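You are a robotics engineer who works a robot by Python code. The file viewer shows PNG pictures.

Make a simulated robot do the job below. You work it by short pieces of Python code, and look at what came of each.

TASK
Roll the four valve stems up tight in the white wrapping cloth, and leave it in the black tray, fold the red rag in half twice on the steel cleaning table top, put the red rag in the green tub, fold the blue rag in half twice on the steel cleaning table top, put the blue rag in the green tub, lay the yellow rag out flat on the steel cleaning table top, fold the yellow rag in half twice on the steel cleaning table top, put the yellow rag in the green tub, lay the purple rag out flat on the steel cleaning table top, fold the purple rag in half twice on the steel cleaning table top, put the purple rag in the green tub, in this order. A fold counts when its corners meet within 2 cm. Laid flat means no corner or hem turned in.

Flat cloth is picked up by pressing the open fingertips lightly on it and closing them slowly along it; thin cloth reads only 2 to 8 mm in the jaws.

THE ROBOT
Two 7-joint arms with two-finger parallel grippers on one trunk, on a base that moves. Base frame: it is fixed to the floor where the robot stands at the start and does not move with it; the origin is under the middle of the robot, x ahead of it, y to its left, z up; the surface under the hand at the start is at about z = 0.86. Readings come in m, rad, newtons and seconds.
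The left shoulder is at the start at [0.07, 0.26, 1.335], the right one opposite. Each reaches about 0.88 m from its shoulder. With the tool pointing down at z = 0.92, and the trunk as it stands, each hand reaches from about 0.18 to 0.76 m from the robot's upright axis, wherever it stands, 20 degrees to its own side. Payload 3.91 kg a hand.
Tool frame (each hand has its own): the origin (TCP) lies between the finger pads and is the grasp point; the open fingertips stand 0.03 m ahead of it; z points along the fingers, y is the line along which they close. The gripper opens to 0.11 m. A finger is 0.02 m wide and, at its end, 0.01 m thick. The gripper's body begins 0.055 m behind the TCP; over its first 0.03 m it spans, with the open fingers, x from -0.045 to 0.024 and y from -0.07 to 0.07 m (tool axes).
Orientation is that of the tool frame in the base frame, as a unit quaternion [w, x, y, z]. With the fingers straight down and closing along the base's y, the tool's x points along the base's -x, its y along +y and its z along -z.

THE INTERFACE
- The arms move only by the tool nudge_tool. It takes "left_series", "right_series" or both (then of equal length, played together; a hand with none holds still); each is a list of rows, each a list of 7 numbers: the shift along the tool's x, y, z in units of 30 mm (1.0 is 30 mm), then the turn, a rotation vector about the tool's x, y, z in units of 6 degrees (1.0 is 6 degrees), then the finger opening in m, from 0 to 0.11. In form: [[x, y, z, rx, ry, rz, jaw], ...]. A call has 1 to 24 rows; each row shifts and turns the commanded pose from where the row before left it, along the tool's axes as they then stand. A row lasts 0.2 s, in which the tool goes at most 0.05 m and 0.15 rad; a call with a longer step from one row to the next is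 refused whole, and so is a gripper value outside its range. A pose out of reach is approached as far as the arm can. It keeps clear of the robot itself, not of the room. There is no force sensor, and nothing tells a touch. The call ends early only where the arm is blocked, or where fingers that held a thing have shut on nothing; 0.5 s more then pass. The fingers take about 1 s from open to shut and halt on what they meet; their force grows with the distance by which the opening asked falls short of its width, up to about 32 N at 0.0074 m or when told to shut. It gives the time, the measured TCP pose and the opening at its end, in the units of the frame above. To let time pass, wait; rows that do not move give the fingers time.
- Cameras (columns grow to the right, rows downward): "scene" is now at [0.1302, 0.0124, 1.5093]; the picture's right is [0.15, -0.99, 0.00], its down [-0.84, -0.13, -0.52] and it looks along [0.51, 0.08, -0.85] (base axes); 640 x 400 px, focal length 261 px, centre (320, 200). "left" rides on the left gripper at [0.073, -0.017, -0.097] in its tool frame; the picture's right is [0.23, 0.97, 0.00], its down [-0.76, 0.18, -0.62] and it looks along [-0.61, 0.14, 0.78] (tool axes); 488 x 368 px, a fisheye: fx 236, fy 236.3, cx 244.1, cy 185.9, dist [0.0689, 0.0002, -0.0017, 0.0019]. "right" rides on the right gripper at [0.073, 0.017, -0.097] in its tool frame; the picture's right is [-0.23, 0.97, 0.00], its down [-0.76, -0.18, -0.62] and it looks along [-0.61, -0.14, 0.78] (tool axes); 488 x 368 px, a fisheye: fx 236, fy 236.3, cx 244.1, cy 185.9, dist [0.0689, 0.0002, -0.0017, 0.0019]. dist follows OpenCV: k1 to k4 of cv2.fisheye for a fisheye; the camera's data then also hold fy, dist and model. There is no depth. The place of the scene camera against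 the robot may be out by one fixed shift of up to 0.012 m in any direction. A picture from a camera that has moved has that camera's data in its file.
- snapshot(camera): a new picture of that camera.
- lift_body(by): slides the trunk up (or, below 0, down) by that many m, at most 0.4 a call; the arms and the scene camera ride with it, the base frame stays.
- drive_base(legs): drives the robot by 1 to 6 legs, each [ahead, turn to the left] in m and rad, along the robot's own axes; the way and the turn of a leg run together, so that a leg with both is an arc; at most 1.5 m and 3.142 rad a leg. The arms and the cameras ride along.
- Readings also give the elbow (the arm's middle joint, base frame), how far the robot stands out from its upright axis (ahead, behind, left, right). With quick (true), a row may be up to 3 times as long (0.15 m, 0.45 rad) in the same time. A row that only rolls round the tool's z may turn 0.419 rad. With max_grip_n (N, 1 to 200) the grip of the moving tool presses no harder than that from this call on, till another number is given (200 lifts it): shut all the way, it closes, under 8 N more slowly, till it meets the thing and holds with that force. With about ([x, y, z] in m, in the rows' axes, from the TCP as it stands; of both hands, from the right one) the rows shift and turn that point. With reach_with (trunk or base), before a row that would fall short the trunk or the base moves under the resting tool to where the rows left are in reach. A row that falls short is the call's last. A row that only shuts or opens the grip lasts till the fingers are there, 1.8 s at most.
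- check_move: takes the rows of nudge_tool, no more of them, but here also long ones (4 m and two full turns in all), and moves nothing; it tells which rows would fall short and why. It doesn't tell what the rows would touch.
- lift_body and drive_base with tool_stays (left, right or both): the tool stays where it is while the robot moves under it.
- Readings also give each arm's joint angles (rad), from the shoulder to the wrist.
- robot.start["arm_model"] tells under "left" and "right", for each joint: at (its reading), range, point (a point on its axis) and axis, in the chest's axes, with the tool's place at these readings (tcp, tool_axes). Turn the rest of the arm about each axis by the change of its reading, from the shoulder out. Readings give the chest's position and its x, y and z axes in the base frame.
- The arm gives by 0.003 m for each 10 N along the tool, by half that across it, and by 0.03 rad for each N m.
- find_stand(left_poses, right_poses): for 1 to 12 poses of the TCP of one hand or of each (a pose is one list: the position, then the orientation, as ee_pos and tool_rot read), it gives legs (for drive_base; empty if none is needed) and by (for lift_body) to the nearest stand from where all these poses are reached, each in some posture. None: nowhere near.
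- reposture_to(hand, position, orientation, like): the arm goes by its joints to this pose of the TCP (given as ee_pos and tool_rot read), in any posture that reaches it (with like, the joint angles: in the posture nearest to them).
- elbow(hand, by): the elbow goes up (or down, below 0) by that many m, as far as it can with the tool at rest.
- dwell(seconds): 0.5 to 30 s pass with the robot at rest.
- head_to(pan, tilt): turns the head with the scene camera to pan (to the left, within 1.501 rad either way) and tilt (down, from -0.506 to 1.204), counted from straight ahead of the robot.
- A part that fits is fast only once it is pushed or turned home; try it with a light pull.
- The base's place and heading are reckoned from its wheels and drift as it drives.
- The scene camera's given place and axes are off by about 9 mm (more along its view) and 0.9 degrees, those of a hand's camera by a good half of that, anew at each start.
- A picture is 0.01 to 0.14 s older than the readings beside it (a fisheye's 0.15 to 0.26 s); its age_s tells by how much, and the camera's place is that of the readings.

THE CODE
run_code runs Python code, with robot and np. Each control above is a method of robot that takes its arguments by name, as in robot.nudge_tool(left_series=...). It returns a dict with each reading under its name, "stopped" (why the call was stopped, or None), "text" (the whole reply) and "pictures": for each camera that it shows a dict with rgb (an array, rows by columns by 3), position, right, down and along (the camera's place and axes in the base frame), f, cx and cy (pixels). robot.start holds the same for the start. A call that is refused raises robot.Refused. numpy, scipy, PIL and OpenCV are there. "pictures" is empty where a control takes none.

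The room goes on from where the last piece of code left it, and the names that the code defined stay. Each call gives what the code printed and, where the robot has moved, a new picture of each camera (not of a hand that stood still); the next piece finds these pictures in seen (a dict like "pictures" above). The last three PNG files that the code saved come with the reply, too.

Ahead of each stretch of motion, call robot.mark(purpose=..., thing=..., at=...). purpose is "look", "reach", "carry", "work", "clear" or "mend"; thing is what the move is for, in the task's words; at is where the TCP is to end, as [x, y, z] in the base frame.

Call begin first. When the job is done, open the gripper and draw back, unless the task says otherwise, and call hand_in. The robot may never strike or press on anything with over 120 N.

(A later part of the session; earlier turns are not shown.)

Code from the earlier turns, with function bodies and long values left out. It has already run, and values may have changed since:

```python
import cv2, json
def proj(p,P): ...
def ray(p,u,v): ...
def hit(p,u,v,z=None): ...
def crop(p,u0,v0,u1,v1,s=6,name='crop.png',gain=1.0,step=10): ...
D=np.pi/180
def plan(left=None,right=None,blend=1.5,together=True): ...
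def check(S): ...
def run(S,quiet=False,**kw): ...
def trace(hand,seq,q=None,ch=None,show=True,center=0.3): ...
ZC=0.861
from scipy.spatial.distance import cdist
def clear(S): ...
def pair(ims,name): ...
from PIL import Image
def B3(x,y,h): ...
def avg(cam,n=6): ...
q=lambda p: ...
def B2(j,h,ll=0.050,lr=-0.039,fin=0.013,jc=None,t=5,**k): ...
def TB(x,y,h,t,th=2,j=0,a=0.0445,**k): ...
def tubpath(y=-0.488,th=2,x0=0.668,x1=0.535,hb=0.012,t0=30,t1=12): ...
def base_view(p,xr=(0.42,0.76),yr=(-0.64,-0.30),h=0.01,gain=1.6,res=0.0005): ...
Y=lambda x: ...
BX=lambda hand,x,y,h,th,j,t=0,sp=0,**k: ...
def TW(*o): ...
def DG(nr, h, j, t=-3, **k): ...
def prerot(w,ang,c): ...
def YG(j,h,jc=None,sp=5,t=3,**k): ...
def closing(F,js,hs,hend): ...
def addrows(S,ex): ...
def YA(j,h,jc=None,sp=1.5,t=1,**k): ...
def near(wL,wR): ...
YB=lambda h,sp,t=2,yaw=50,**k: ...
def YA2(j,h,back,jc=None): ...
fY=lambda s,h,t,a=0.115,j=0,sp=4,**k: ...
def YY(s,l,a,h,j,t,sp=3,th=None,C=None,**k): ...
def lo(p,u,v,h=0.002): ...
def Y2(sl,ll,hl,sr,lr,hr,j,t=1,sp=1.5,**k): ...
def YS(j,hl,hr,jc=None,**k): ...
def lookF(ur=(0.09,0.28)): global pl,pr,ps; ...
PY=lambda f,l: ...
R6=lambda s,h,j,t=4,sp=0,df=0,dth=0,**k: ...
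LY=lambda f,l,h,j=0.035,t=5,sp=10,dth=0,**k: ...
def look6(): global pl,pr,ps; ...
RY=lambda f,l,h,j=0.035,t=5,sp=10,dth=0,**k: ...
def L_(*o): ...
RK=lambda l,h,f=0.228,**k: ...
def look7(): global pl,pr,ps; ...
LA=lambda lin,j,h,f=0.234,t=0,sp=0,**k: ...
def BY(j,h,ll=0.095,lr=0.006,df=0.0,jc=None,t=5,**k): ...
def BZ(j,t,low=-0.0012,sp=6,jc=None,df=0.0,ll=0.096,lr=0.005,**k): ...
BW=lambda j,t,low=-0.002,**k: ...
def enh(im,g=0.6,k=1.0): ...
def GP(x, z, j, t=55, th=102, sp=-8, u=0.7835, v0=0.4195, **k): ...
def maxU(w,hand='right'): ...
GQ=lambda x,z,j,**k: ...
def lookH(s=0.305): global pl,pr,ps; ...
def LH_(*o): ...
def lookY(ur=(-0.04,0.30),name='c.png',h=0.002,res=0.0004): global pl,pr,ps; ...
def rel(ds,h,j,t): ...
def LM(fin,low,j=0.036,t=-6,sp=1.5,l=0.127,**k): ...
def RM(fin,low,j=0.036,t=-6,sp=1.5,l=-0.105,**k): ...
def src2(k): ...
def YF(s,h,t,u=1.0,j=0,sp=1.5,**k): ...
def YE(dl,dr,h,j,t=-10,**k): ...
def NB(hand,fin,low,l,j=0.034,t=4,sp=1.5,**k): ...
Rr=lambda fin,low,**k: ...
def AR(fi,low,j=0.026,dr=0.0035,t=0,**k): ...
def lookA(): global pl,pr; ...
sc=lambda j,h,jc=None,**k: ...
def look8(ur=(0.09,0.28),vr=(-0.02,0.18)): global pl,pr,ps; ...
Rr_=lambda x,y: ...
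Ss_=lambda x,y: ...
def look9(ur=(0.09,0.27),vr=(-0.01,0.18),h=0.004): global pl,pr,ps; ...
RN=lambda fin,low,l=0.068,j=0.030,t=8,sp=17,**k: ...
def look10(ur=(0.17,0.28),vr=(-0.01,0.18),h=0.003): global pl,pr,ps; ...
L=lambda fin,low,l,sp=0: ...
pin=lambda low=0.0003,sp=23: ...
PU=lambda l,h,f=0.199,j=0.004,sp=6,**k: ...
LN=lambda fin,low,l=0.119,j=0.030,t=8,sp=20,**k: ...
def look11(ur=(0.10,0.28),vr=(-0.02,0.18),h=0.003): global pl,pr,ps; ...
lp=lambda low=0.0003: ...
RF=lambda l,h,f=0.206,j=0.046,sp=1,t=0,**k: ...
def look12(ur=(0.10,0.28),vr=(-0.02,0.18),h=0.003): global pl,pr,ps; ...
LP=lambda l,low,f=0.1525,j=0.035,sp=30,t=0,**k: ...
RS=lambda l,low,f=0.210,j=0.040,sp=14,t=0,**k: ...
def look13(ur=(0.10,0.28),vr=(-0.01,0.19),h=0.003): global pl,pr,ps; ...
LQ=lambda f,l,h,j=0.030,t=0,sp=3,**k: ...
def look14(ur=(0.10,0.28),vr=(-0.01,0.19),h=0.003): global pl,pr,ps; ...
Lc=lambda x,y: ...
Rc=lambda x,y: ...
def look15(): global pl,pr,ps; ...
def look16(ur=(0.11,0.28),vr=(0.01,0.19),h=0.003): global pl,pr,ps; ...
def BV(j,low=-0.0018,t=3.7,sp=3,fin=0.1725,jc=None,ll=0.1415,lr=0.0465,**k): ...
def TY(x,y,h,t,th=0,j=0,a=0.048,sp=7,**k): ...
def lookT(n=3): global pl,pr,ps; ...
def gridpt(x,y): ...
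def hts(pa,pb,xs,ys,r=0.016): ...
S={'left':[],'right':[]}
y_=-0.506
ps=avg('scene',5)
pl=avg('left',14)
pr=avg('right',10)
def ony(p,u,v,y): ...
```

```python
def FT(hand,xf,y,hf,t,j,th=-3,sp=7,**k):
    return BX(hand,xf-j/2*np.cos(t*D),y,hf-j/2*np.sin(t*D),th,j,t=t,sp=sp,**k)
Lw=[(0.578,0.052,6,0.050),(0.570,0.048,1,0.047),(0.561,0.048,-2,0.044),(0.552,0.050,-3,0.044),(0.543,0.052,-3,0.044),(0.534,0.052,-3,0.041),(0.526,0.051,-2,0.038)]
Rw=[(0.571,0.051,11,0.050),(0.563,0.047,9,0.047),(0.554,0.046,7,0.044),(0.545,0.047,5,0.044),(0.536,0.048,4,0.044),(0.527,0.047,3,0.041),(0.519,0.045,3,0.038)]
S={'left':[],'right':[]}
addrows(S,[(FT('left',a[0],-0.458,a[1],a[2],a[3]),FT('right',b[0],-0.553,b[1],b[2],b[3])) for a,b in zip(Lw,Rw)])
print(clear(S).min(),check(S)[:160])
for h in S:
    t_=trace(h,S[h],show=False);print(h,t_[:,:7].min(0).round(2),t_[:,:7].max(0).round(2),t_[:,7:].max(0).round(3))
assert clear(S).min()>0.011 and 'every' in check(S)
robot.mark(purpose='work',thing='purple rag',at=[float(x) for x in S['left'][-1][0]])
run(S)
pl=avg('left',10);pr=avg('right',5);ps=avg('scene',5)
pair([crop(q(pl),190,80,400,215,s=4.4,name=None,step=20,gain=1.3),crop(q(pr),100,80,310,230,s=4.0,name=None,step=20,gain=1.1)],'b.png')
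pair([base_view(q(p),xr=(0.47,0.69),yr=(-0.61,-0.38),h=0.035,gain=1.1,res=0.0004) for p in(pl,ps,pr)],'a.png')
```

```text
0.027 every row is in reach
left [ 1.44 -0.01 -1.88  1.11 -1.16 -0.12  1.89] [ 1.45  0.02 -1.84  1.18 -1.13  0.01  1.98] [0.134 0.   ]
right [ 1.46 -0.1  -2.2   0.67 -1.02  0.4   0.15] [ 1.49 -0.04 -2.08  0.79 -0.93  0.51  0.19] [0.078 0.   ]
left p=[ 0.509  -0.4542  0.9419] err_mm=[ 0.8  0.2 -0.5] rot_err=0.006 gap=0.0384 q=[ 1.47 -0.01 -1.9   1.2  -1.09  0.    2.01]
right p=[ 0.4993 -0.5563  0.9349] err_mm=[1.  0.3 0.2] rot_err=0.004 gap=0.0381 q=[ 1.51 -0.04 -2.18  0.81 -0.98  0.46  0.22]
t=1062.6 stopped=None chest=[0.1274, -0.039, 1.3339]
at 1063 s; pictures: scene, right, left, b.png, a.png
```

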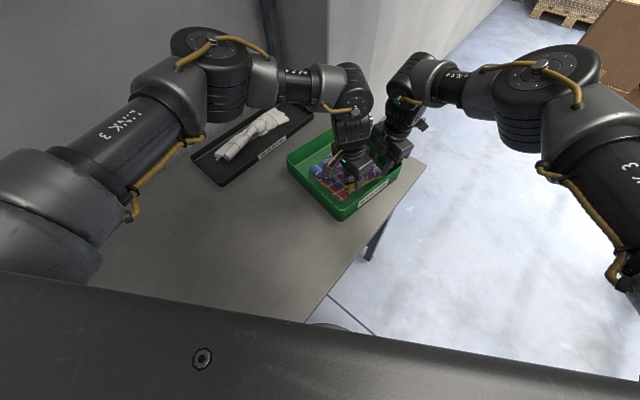

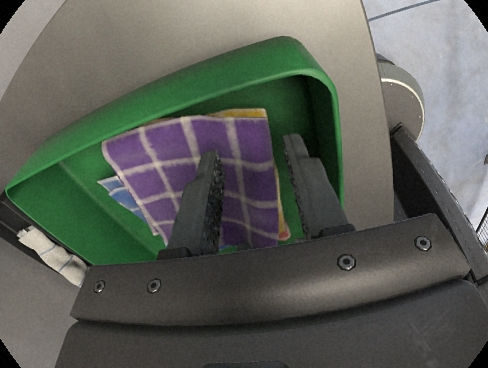

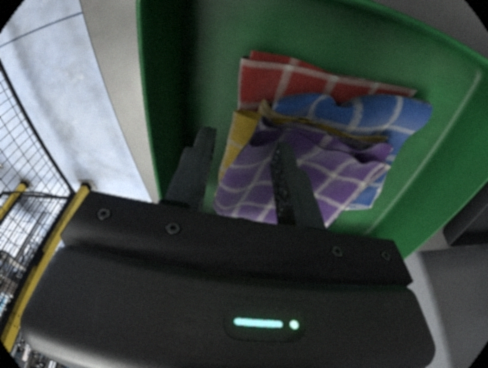

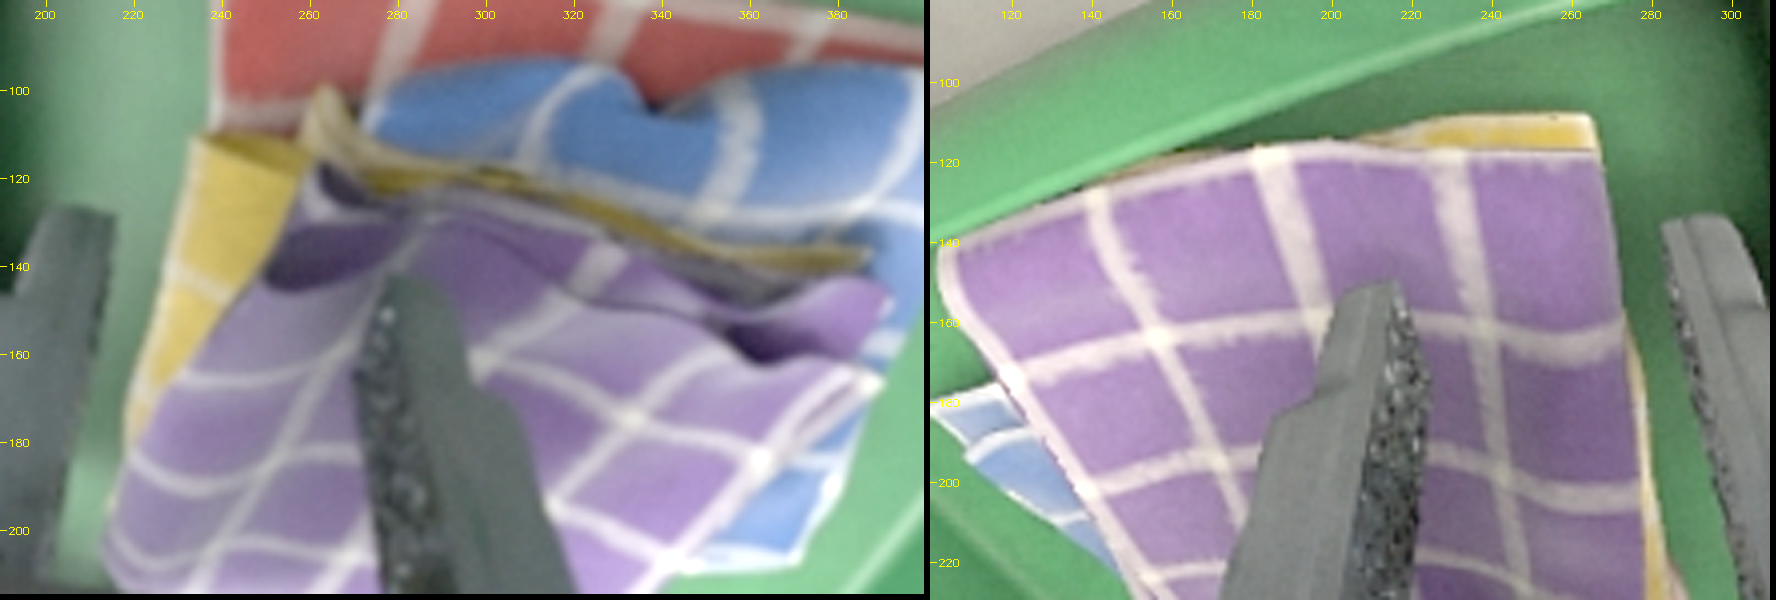

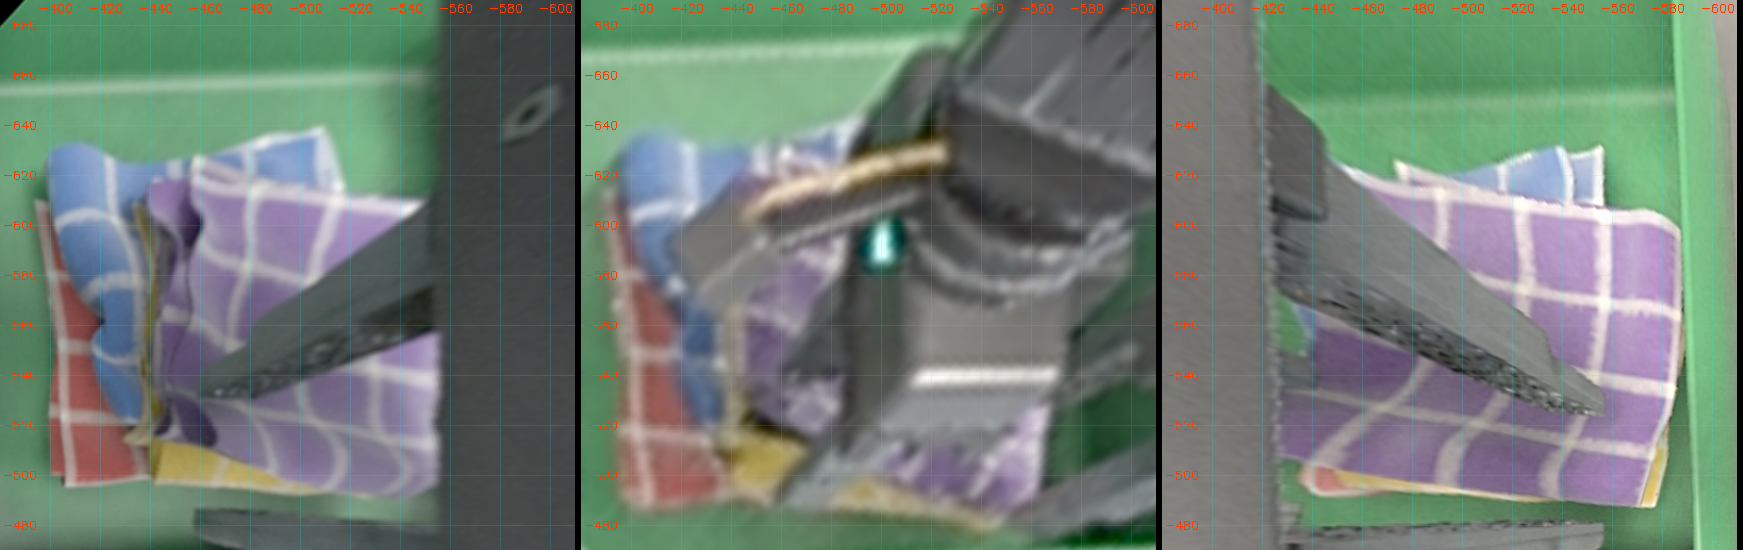

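```python
pl0,pr0=avg('left',16),avg('right',10)
L=[BX('left',0.510,-0.457,0.080,-4,0.038,t=0,sp=7,v=0.016),BX('left',0.565,-0.437,0.112,-14,0.038,t=8,sp=8,v=0.03)]
R_=[BX('right',0.502,-0.553,0.080,-4,0.038,t=5,sp=7,v=0.016),BX('right',0.520,-0.562,0.125,-14,0.038,t=10,sp=7,v=0.03)]
S=plan(left=L,right=R_);print(len(S['left']),clear(S).min(),check(S)[:80]);assert 'every' in check(S) and clear(S).min()>0.012
robot.mark(purpose='clear',thing='purple rag',at=[float(x) for x in L[-1]['p']])
run(S)
pl=avg('left',16);pr=avg('right',10);ps=avg('scene',8)
pair([base_view(q(p),xr=(0.47,0.69),yr=(-0.61,-0.38),h=0.033,gain=1.1,res=0.0004) for p in(pl,ps,pr)],'a.png')
def zo(p,X,r=22,s=14,gain=1.2):
    u,v=proj(p,B3(*X)).round().astype(int);return crop(q(p),u-r,v-r,u+r,v+r,s=s,name=None,step=5,gain=gain)
Xc=(0.622,-0.452,0.03)
pair([zo(pl,Xc),zo(pl0,Xc),zo(pr,Xc,gain=1.05)],'b.png')
```

```text
6 0.029 every row is in reach
left p=[ 0.5627 -0.432   1.0019] err_mm=[ 0.7 -0.1 -0.5] rot_err=0.003 gap=0.0384 q=[ 1.62  0.1  -1.94  1.42 -1.13 -0.08  1.9 ]
right p=[ 0.5143 -0.5642  1.0153] err_mm=[ 0.2  0.1 -0. ] rot_err=0.001 gap=0.0381 q=[ 1.62  0.1  -1.98  1.06 -1.02  0.28  0.46]
t=1064.2 stopped=None chest=[0.127, -0.0395, 1.3349]
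at 1064 s; pictures: scene, right, left, a.png, b.png
```

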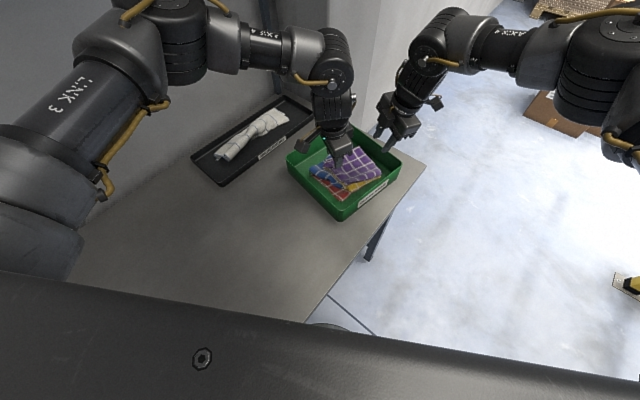

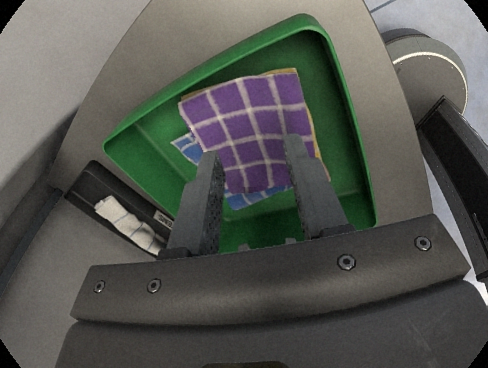

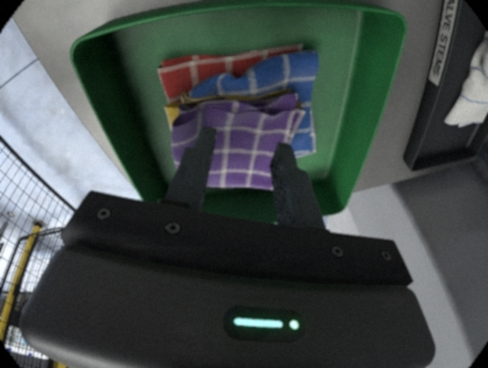

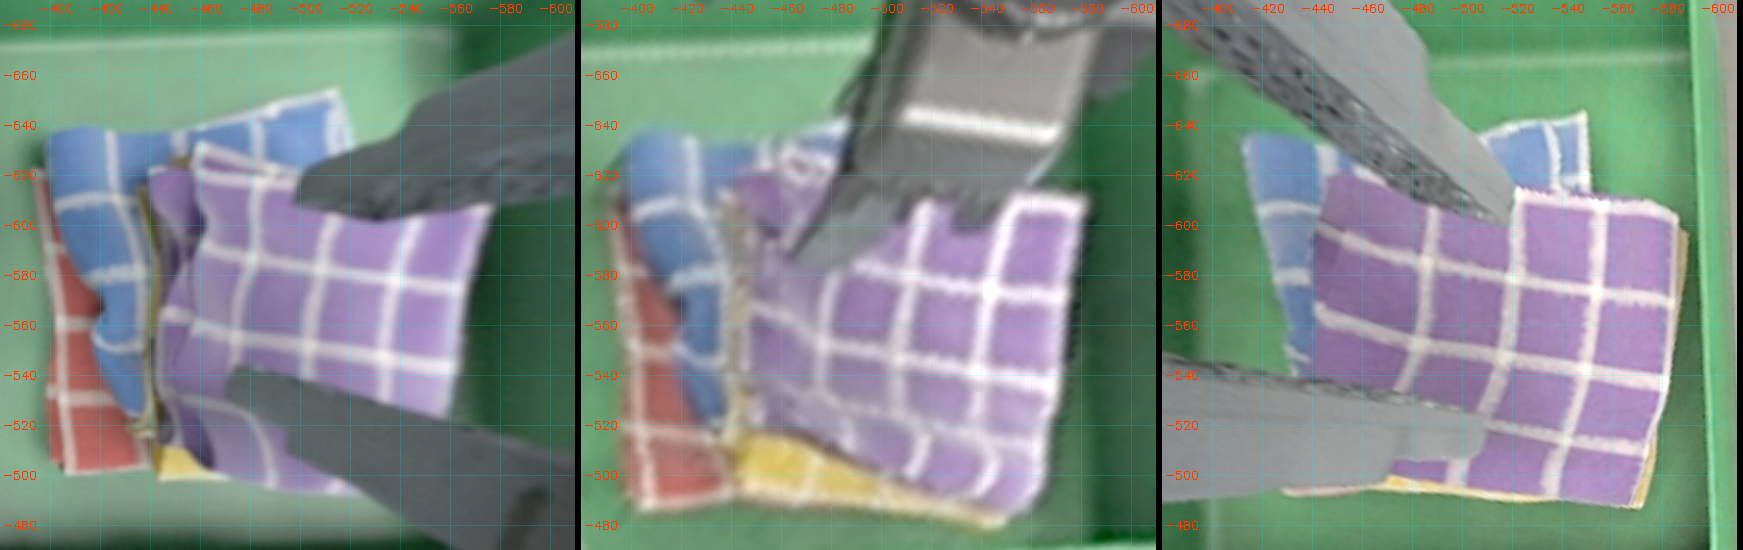

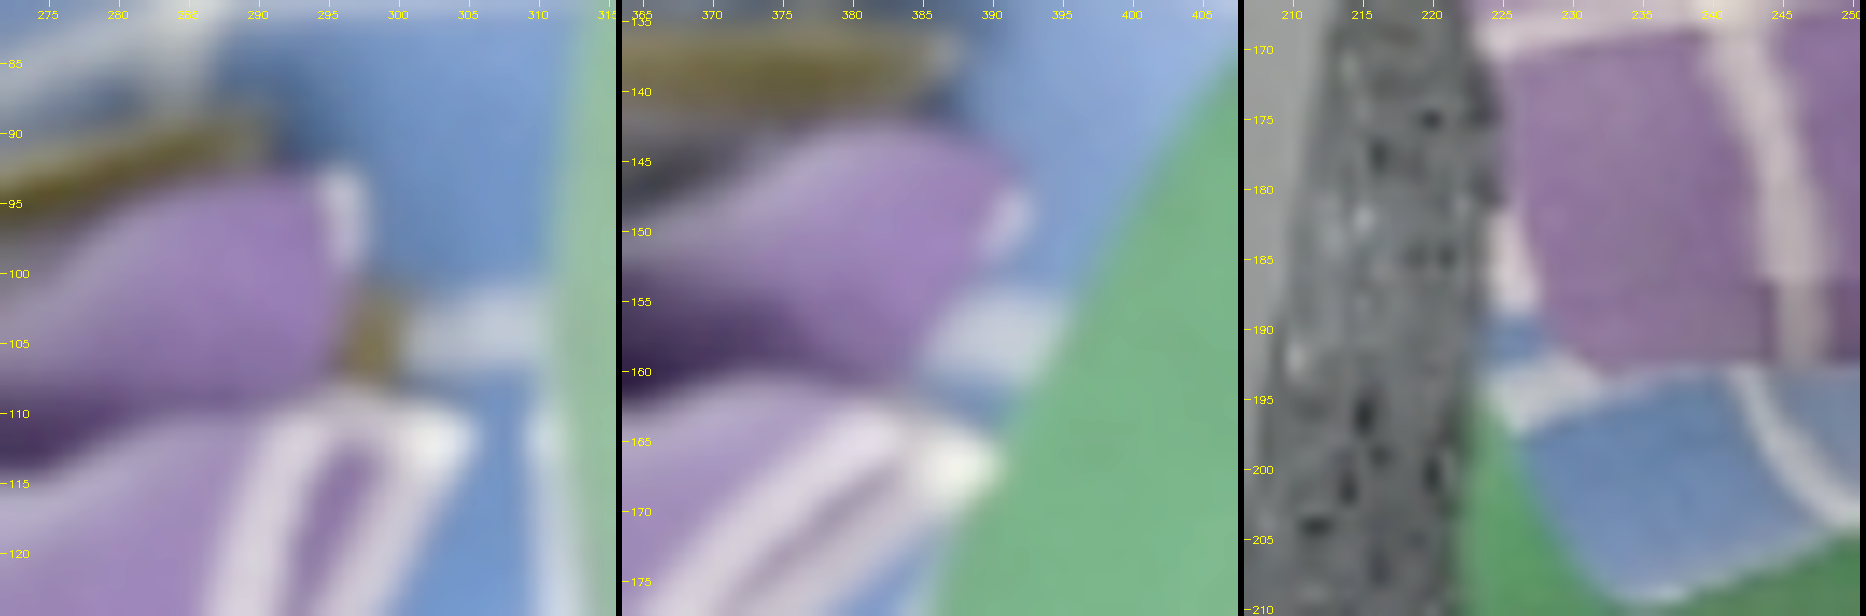

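```python
Pp=dict(top=TW((pl,297,108.5),(pl0,382,161.5)),prot=TW((pl,305.5,110.5),(pl0,391,166)),sec=TW((pl,297.7,92.3),(pl0,393,146)),secpurple=TW((pl,294,93),(pl0,391,144.5),(pr,231,193.5)))
for k,v in Pp.items(): print(k,v)
print(np.round(cdist([v[0] for v in Pp.values()],[v[0] for v in Pp.values()]),1))
pair([crop(q(pl),160,80,320,135,s=11,name=None,step=10,gain=1.4)],'a.png')
pair([crop(q(pl0),235,95,405,180,s=10,name=None,step=10,gain=1.5)],'b.png')
u,v=proj(pr0,B3(0.63,-0.46,0.028)).round().astype(int);print(u,v)
pair([crop(q(pr0),u-25,v-30,u+25,v+20,s=14,name=None,step=5),crop(q(pr),215,165,300,212,s=12,name=None,step=5,gain=1.2)],'c.png')
```

```text
top (array([ 628.8, -463.7,   21.1]), [0.0004, 0.0004])
prot (array([ 636.8, -463.5,   25.3]), [0.0, 0.0])
sec (array([ 626.1, -443.6,   25. ]), [0.0008, 0.0008])
secpurple (array([ 622.3, -442.3,   28.1]), [0.001, 0.001, 0.002])
[[ 0.   9.  20.7 23.4]
 [ 9.   0.  22.6 25.8]
 [20.7 22.6  0.   5.1]
 [23.4 25.8  5.1  0. ]]
158 237
at 1064 s; pictures: a.png, b.png, c.png
```

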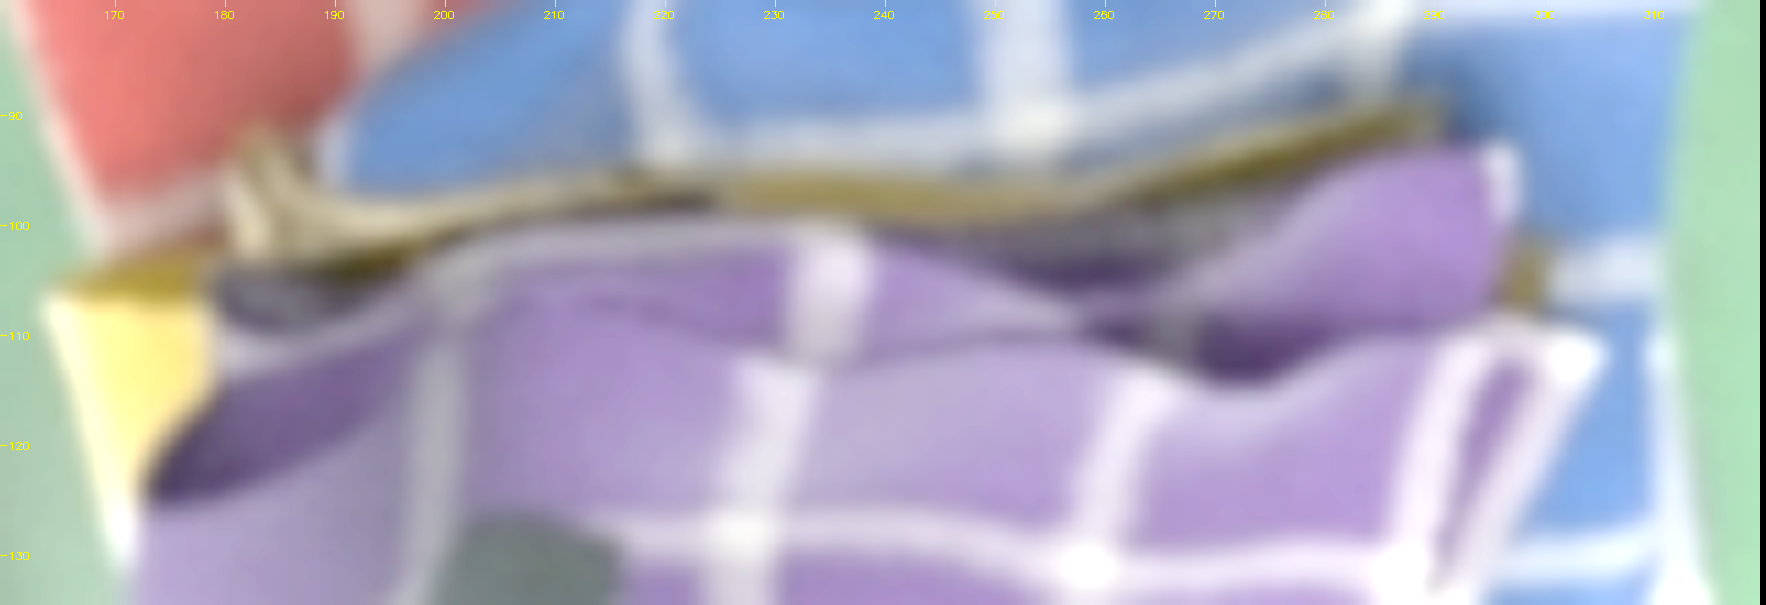

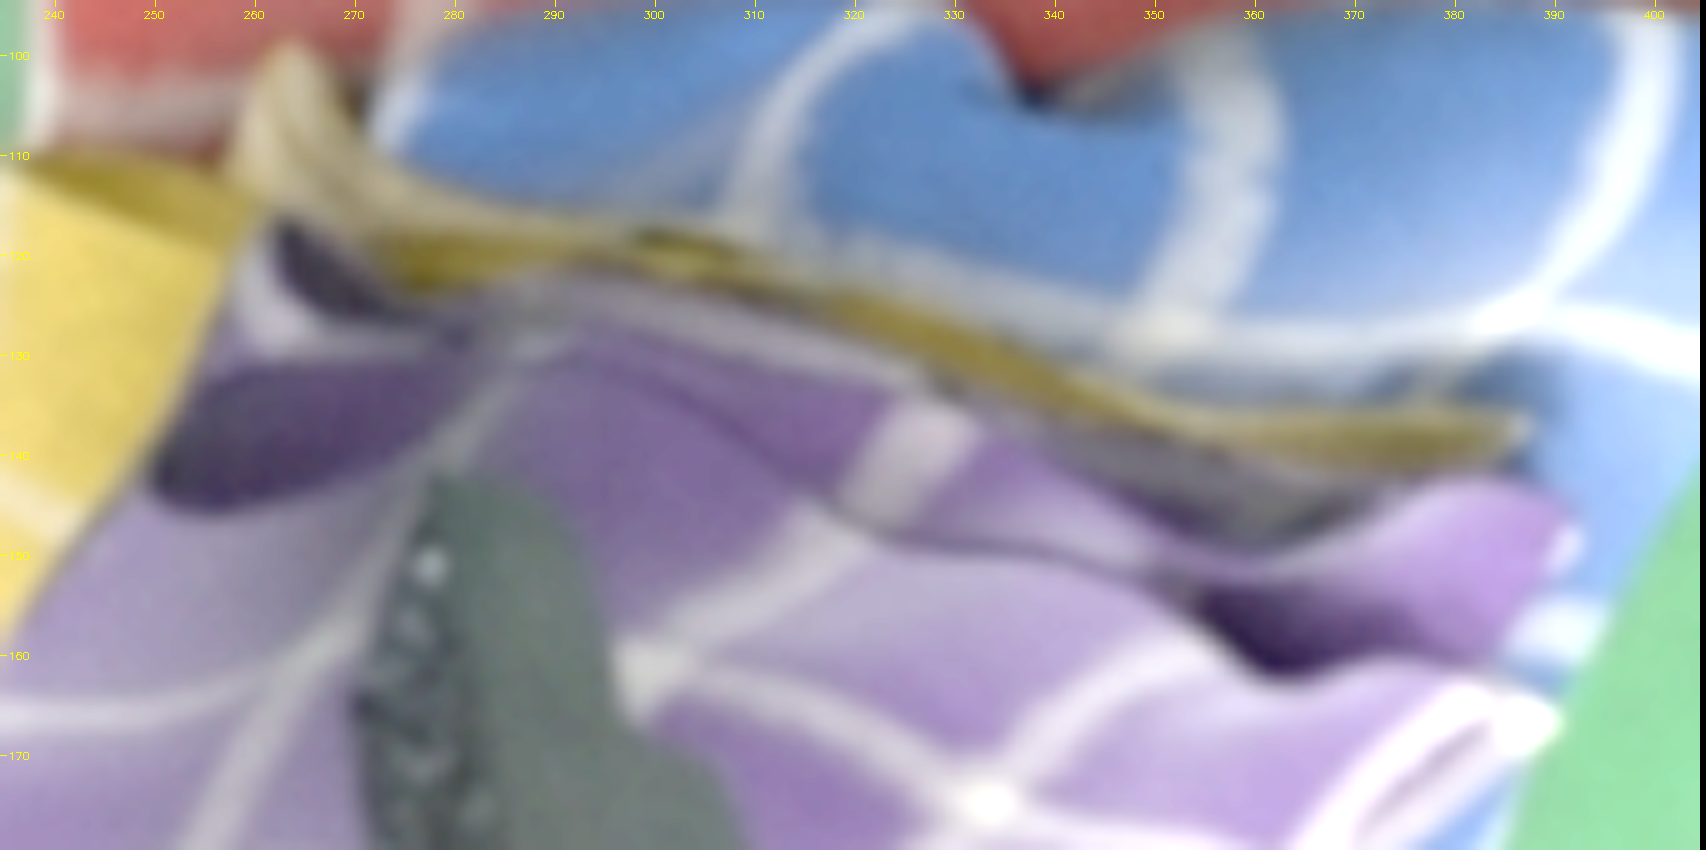

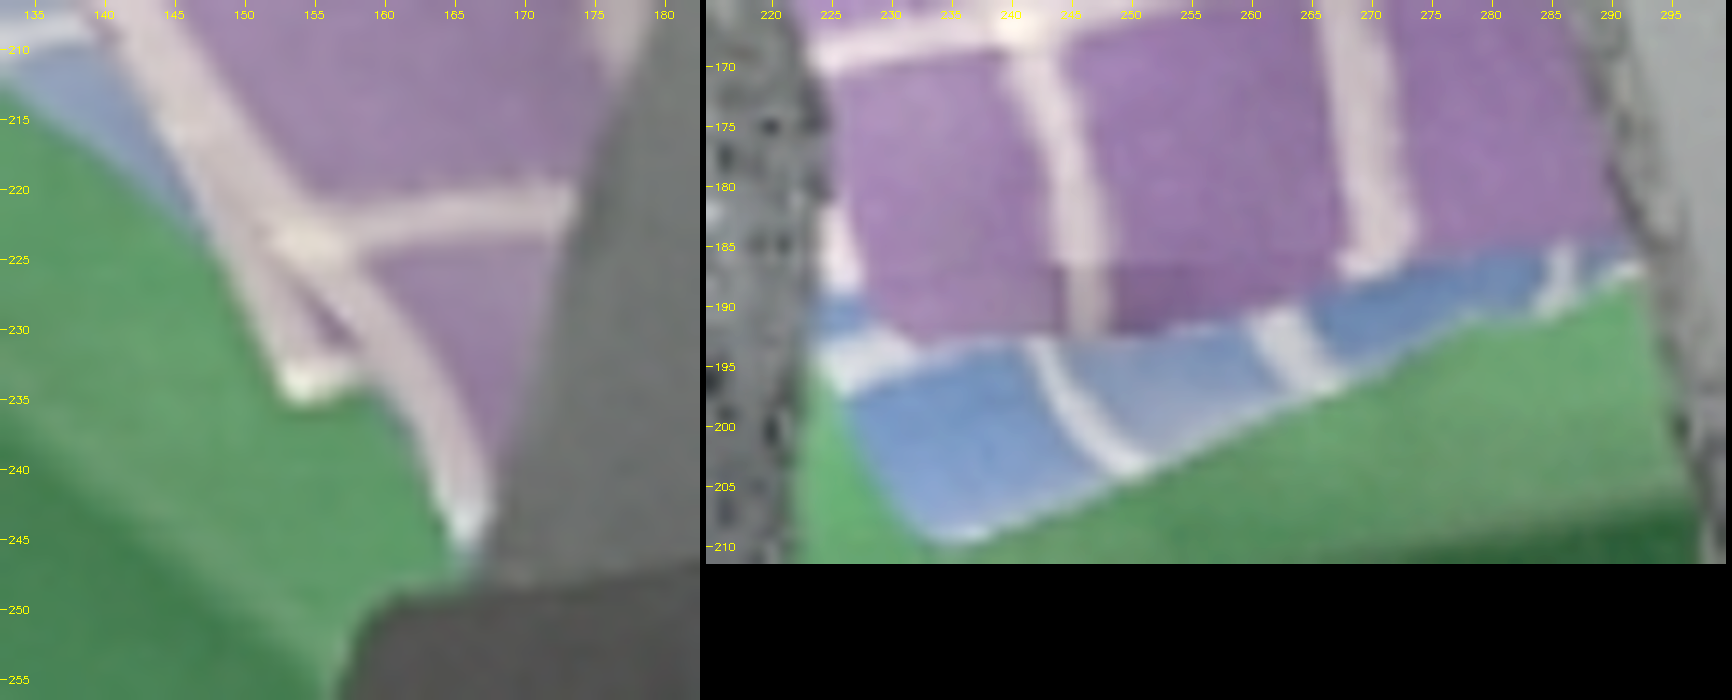

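```python
print('top',TW((pl,297,108.5),(pl0,382,161.5),(pr,226.5,189),(pr0,165,246)))
print('prot',TW((pl,305.5,110.5),(pl0,391,166),(pr0,152.5,236)))
print('yellow corner',TW((pl,291.5,88.5),(pl0,387.5,136)))
print('blue cross',TW((pl,286,81),(pl0,387,126)),TW((pl,253,91),(pl0,351,129)),TW((pl,253,91),(pl0,351,129),(pr,262,191)))
print('blue stripe far',TW((pl,311,104),(pl0,394,157)))
hts(pl,pl0,[0.625,0.61,0.595,0.58],[-0.415,-0.425,-0.432],r=0.009)
hts(pl,pr,[0.61,0.595,0.58],[-0.425,-0.435,-0.48,-0.50],r=0.009)
print('near-left lower loop',TW((pl,179,107),(pl0,259,122)),'upper loop',TW((pl,172.5,125),(pl0,249.5,143)))
crop(q(pl),235,40,325,120,s=11,name='a.png',step=10,gain=1.15)
```

```text
top (array([ 621.7, -455.8,   34.8]), [0.0024, 0.0034, 0.0016, 0.0029])
prot (array([ 635.9, -462.3,   27.5]), [0.0002, 0.0008, 0.0008])
yellow corner (array([ 621.2, -441. ,   18.6]), [0.0005, 0.0005])
blue cross (array([ 614.5, -432.1,   20.1]), [0.0005, 0.0005]) (array([ 581.7, -438.3,   28.6]), [0.0004, 0.0004]) (array([ 580.4, -436.6,   31.7]), [0.001, 0.0006, 0.0006])
blue stripe far (array([ 648.1, -464.1,    9.3]), [0.0007, 0.0007])
0.625 ['29(1.0)', '22(1.0)', '22(1.0)']
0.61 ['23(1.0)', '22(1.0)', '17(0.9)']
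0.595 ['13(1.0)', '27(0.9)', '27(1.0)']
0.58 ['14(1.0)', '28(0.9)', '29(1.0)']
0.61 ['22(0.7)', '29(0.5)', '29(0.9)', '29(0.7)']
0.595 ['13(0.5)', '29(0.8)', '29(1.0)', '26(0.9)']
0.58 ['28(0.7)', '50(0.6)', '28(0.9)', '24(1.0)']
near-left lower loop (array([ 514.2, -441.7,   41.8]), [0.0007, 0.0007]) upper loop (array([ 509.7, -446.9,   60.9]), [0.0001, 0.0001])
at 1064 s; pictures: a.png
```

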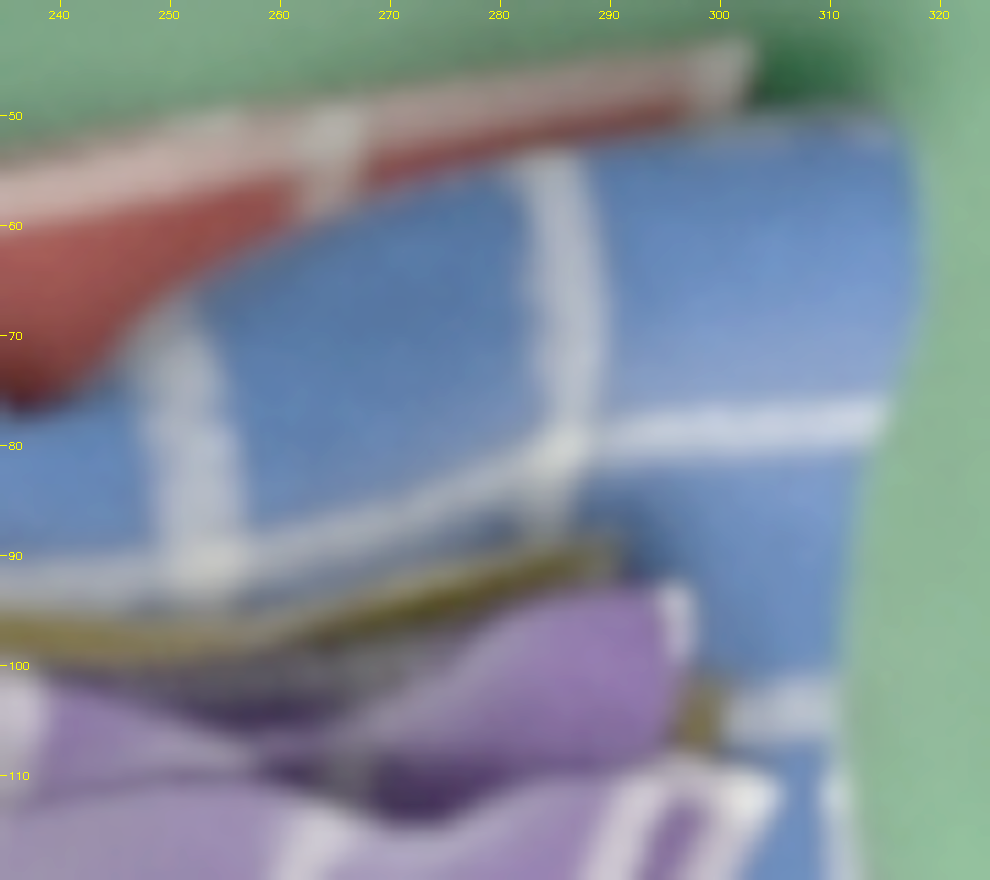

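```python
thM=-48;dM=np.array([np.cos(thM*D),np.sin(thM*D)]);cM=np.array([0.6288,-0.4522])
def LM(s,h,j,w=0,t=0,sp=0,**k):
    c=cM+s*dM+w*np.array([-dM[1],dM[0]]);return BX('left',c[0],c[1],h,thM,j,t=t,sp=sp,**k)
L=[LM(-0.004,0.088,0.052,t=2,sp=2,v=0.025),LM(0,0.048,0.052,v=0.014)]
R_=[BX('right',0.485,-0.575,0.15,-34,0.07,t=10,sp=6,v=0.025),BX('right',0.47,-0.58,0.16,-42,0.08,t=10,sp=6,v=0.014)]
S=plan(left=L,right=R_);print(len(S['left']),clear(S).min(),check(S)[:80])
S2=plan(left=L+[LM(0,0.0225,0.052)],right=R_+[R_[-1]]);print(check(S2)[:80])
for h in S2:
    t_=trace(h,S2[h],show=False);print(h,t_[:,:7].min(0).round(2),t_[:,:7].max(0).round(2),t_[:,7:].max(0).round(3))
assert 'every' in check(S2) and clear(S2).min()>0.012
robot.mark(purpose='mend',thing='purple rag',at=[float(x) for x in LM(0,0.0225,0.052)['p']])
run(S)
pl1,pr1=pl,pr
pl=avg('left',16);pr=avg('right',10);ps=avg('scene',6)
pair([zo(pl,Xc,r=65,s=6.5,gain=1.2),zo(pr,Xc,r=30,s=14,gain=1.1)],'b.png')
```

```text
9 0.069 every row is in reach
every row is in reach
left [ 1.45 -0.14 -2.27  0.64 -1.13 -0.06  0.92] [ 1.62  0.1  -1.94  1.4  -1.02  0.45  1.84] [0.194 0.   ]
right [ 1.62  0.11 -1.96  1.08 -1.07  0.1   0.47] [ 1.72  0.25 -1.94  1.39 -1.04  0.25  1.06] [0.096 0.   ]
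left p=[ 0.6286 -0.4529  0.9388] err_mm=[-0.2 -0.7 -0.2] rot_err=0.004 gap=0.0513 q=[ 1.51 -0.11 -2.26  0.74 -1.03  0.44  0.98]
right p=[ 0.4637 -0.579   1.0502] err_mm=[-0.4 -0.1 -0.2] rot_err=0.005 gap=0.0792 q=[ 1.67  0.27 -1.86  1.37 -1.14  0.05  1.02]
t=1066.5 stopped=None chest=[0.1267, -0.0395, 1.3359]
at 1067 s; pictures: scene, right, left, b.png
```

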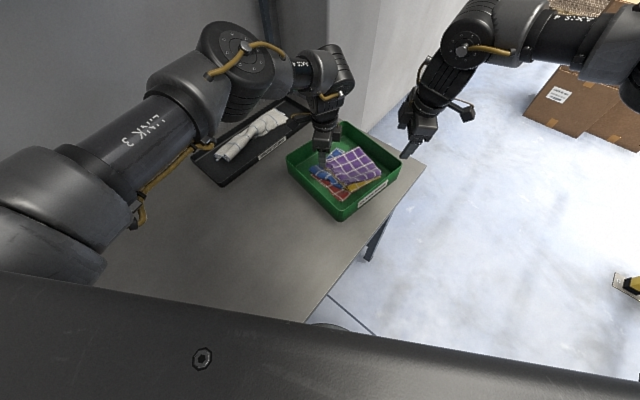

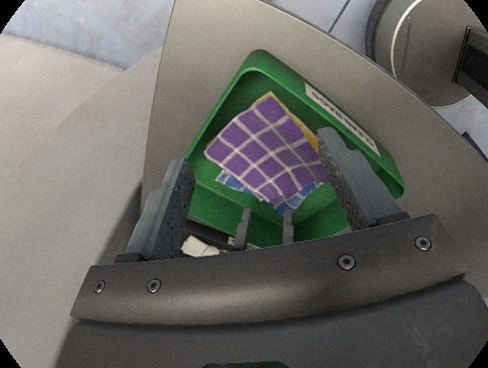

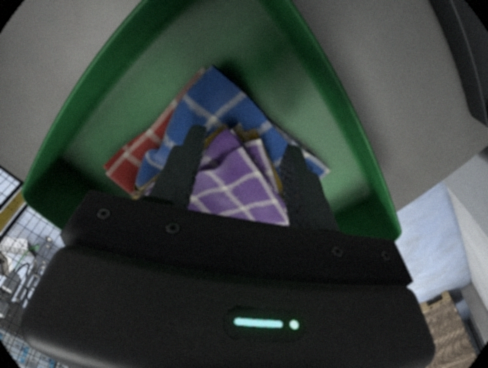

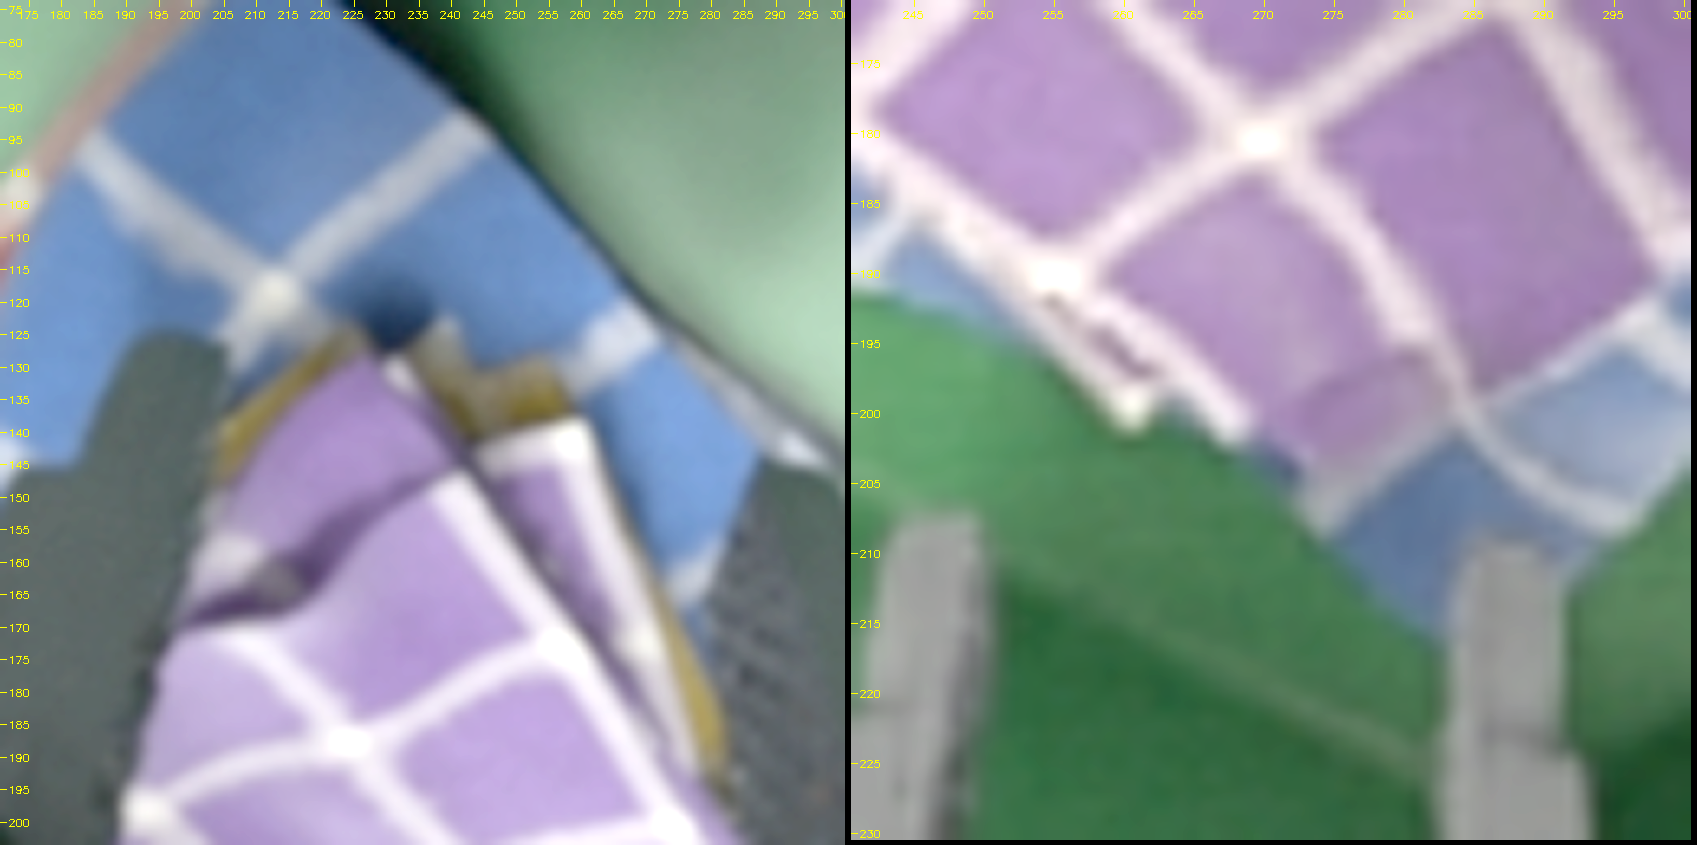

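```python
Pp={1:TW((pl,260.7,138),(pl1,305.5,110.5),(pr,260.5,201.5)),2:TW((pl,231,128.3),(pl1,297.7,92.3)),3:TW((pl,226.5,127.3),(pl1,294,93)),4:TW((pl,241.5,146),(pl1,296,109),(pr,268,202.5))}
for k,v in Pp.items(): print(k,v)
print(np.round(cdist([v[0] for v in Pp.values()],[v[0] for v in Pp.values()]),1))
print('yellow',TW((pl,224.5,123),(pl1,291.5,88.5)),[np.round((hit(pl,u,v,ZC+0.019)-[0,0,ZC])*1000,1) for u,v in((239.5,122.5),(255,128.5))])
print('blue cross',TW((pl,213,119),(pl1,286,81)))
print('(3) stripe on hem',TW((pl,203.5,158),(pl1,266,106)),'(4) stripe on hem',TW((pl,206,170.5),(pl1,265,112.5),(pr,281,195)))
def foot(w,h):
    out=[]
    for sg in(-1,1):
        c=w['p']+0.03*w['R'][:,2]
        out.append(np.array([c+w['R'][:,0]*a+w['R'][:,1]*sg*(w['j']/2+b) for a,b in((-.01,0),(.01,0),(.01,.01),(-.01,.01))]))
    return out
im=crop(q(pl),165,80,315,210,s=7,name=None,step=10,gain=1.2)
for w,col in((LM(0,0.0225,0.052),(255,0,0)),(LM(0.0065,0.0225,0.026),(0,255,255))):
    for F in foot(w,0):
        uv=((proj(pl,F)-[165,80]+.5)*7).astype(np.int32);cv2.polylines(im,[uv],True,col,1)
Image.fromarray(im).save('a.png')
```

```text
1 (array([ 636.3, -462.7,   27.5]), [0.0002, 0.0005, 0.0006])
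2 (array([ 624.3, -441.9,   29.6]), [0.0015, 0.0015])
3 (array([ 621.2, -441.5,   28.4]), [0.0001, 0.0001])
4 (array([ 623.4, -456.9,   34. ]), [0.0005, 0.0007, 0.0004])
[[ 0.  24.1 26.  15.6]
 [24.1  0.   3.3 15.7]
 [26.   3.3  0.  16.5]
 [15.6 15.7 16.5  0. ]]
yellow (array([ 620.1, -439.7,   22.3]), [0.0, 0.0]) [array([ 628.3, -446.9,   19. ]), array([ 635. , -457.5,   19. ])]
blue cross (array([ 614.5, -432.8,   20.1]), [0.0001, 0.0001])
(3) stripe on hem (array([ 593.6, -450.3,   34. ]), [0.0011, 0.0011]) (4) stripe on hem (array([ 591.8, -456.8,   38.5]), [0.0009, 0.0008, 0.0009])
at 1067 s; pictures: a.png
```

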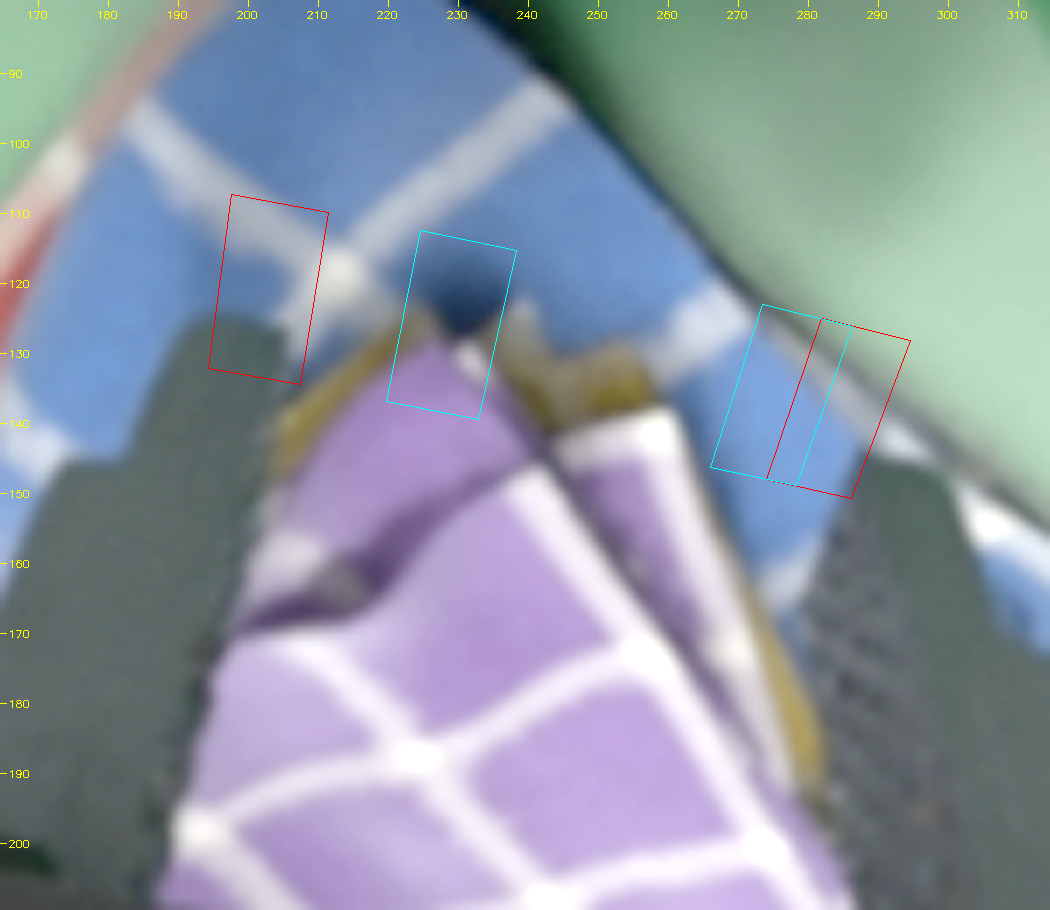

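```python
w_=-0.002;h_=0.0215
S={'left':[]}
for s,h,j in [(0,0.038,0.056),(0,0.028,0.056),(0,0.023,0.056),(0.001,h_,0.050),(0.002,h_,0.044),(0.003,h_,0.038),(0.004,h_,0.032),(0.006,h_,0.027)]:
    w=LM(s,h,j,w=w_);S['left'].append((w['p'],w['R'],w['j']))
print(check(S)[:60]);assert 'every' in check(S)
run(S)
pl=avg('left',12);pr=avg('right',8)
pair([crop(q(pl),180,90,320,215,s=6.5,name=None,step=10,gain=1.35),zo(pr,Xc,r=36,s=11,gain=1.1)],'b.png')
```

```text
every row is in reach
left p=[ 0.6317 -0.4583  0.9119] err_mm=[ 0.4 -0.3 -0.6] rot_err=0.005 gap=0.0262 q=[ 1.43 -0.18 -2.35  0.55 -0.99  0.54  0.94]
t=1068.6 stopped=None chest=[0.1269, -0.0393, 1.3359]
at 1069 s; pictures: scene, left, b.png
```

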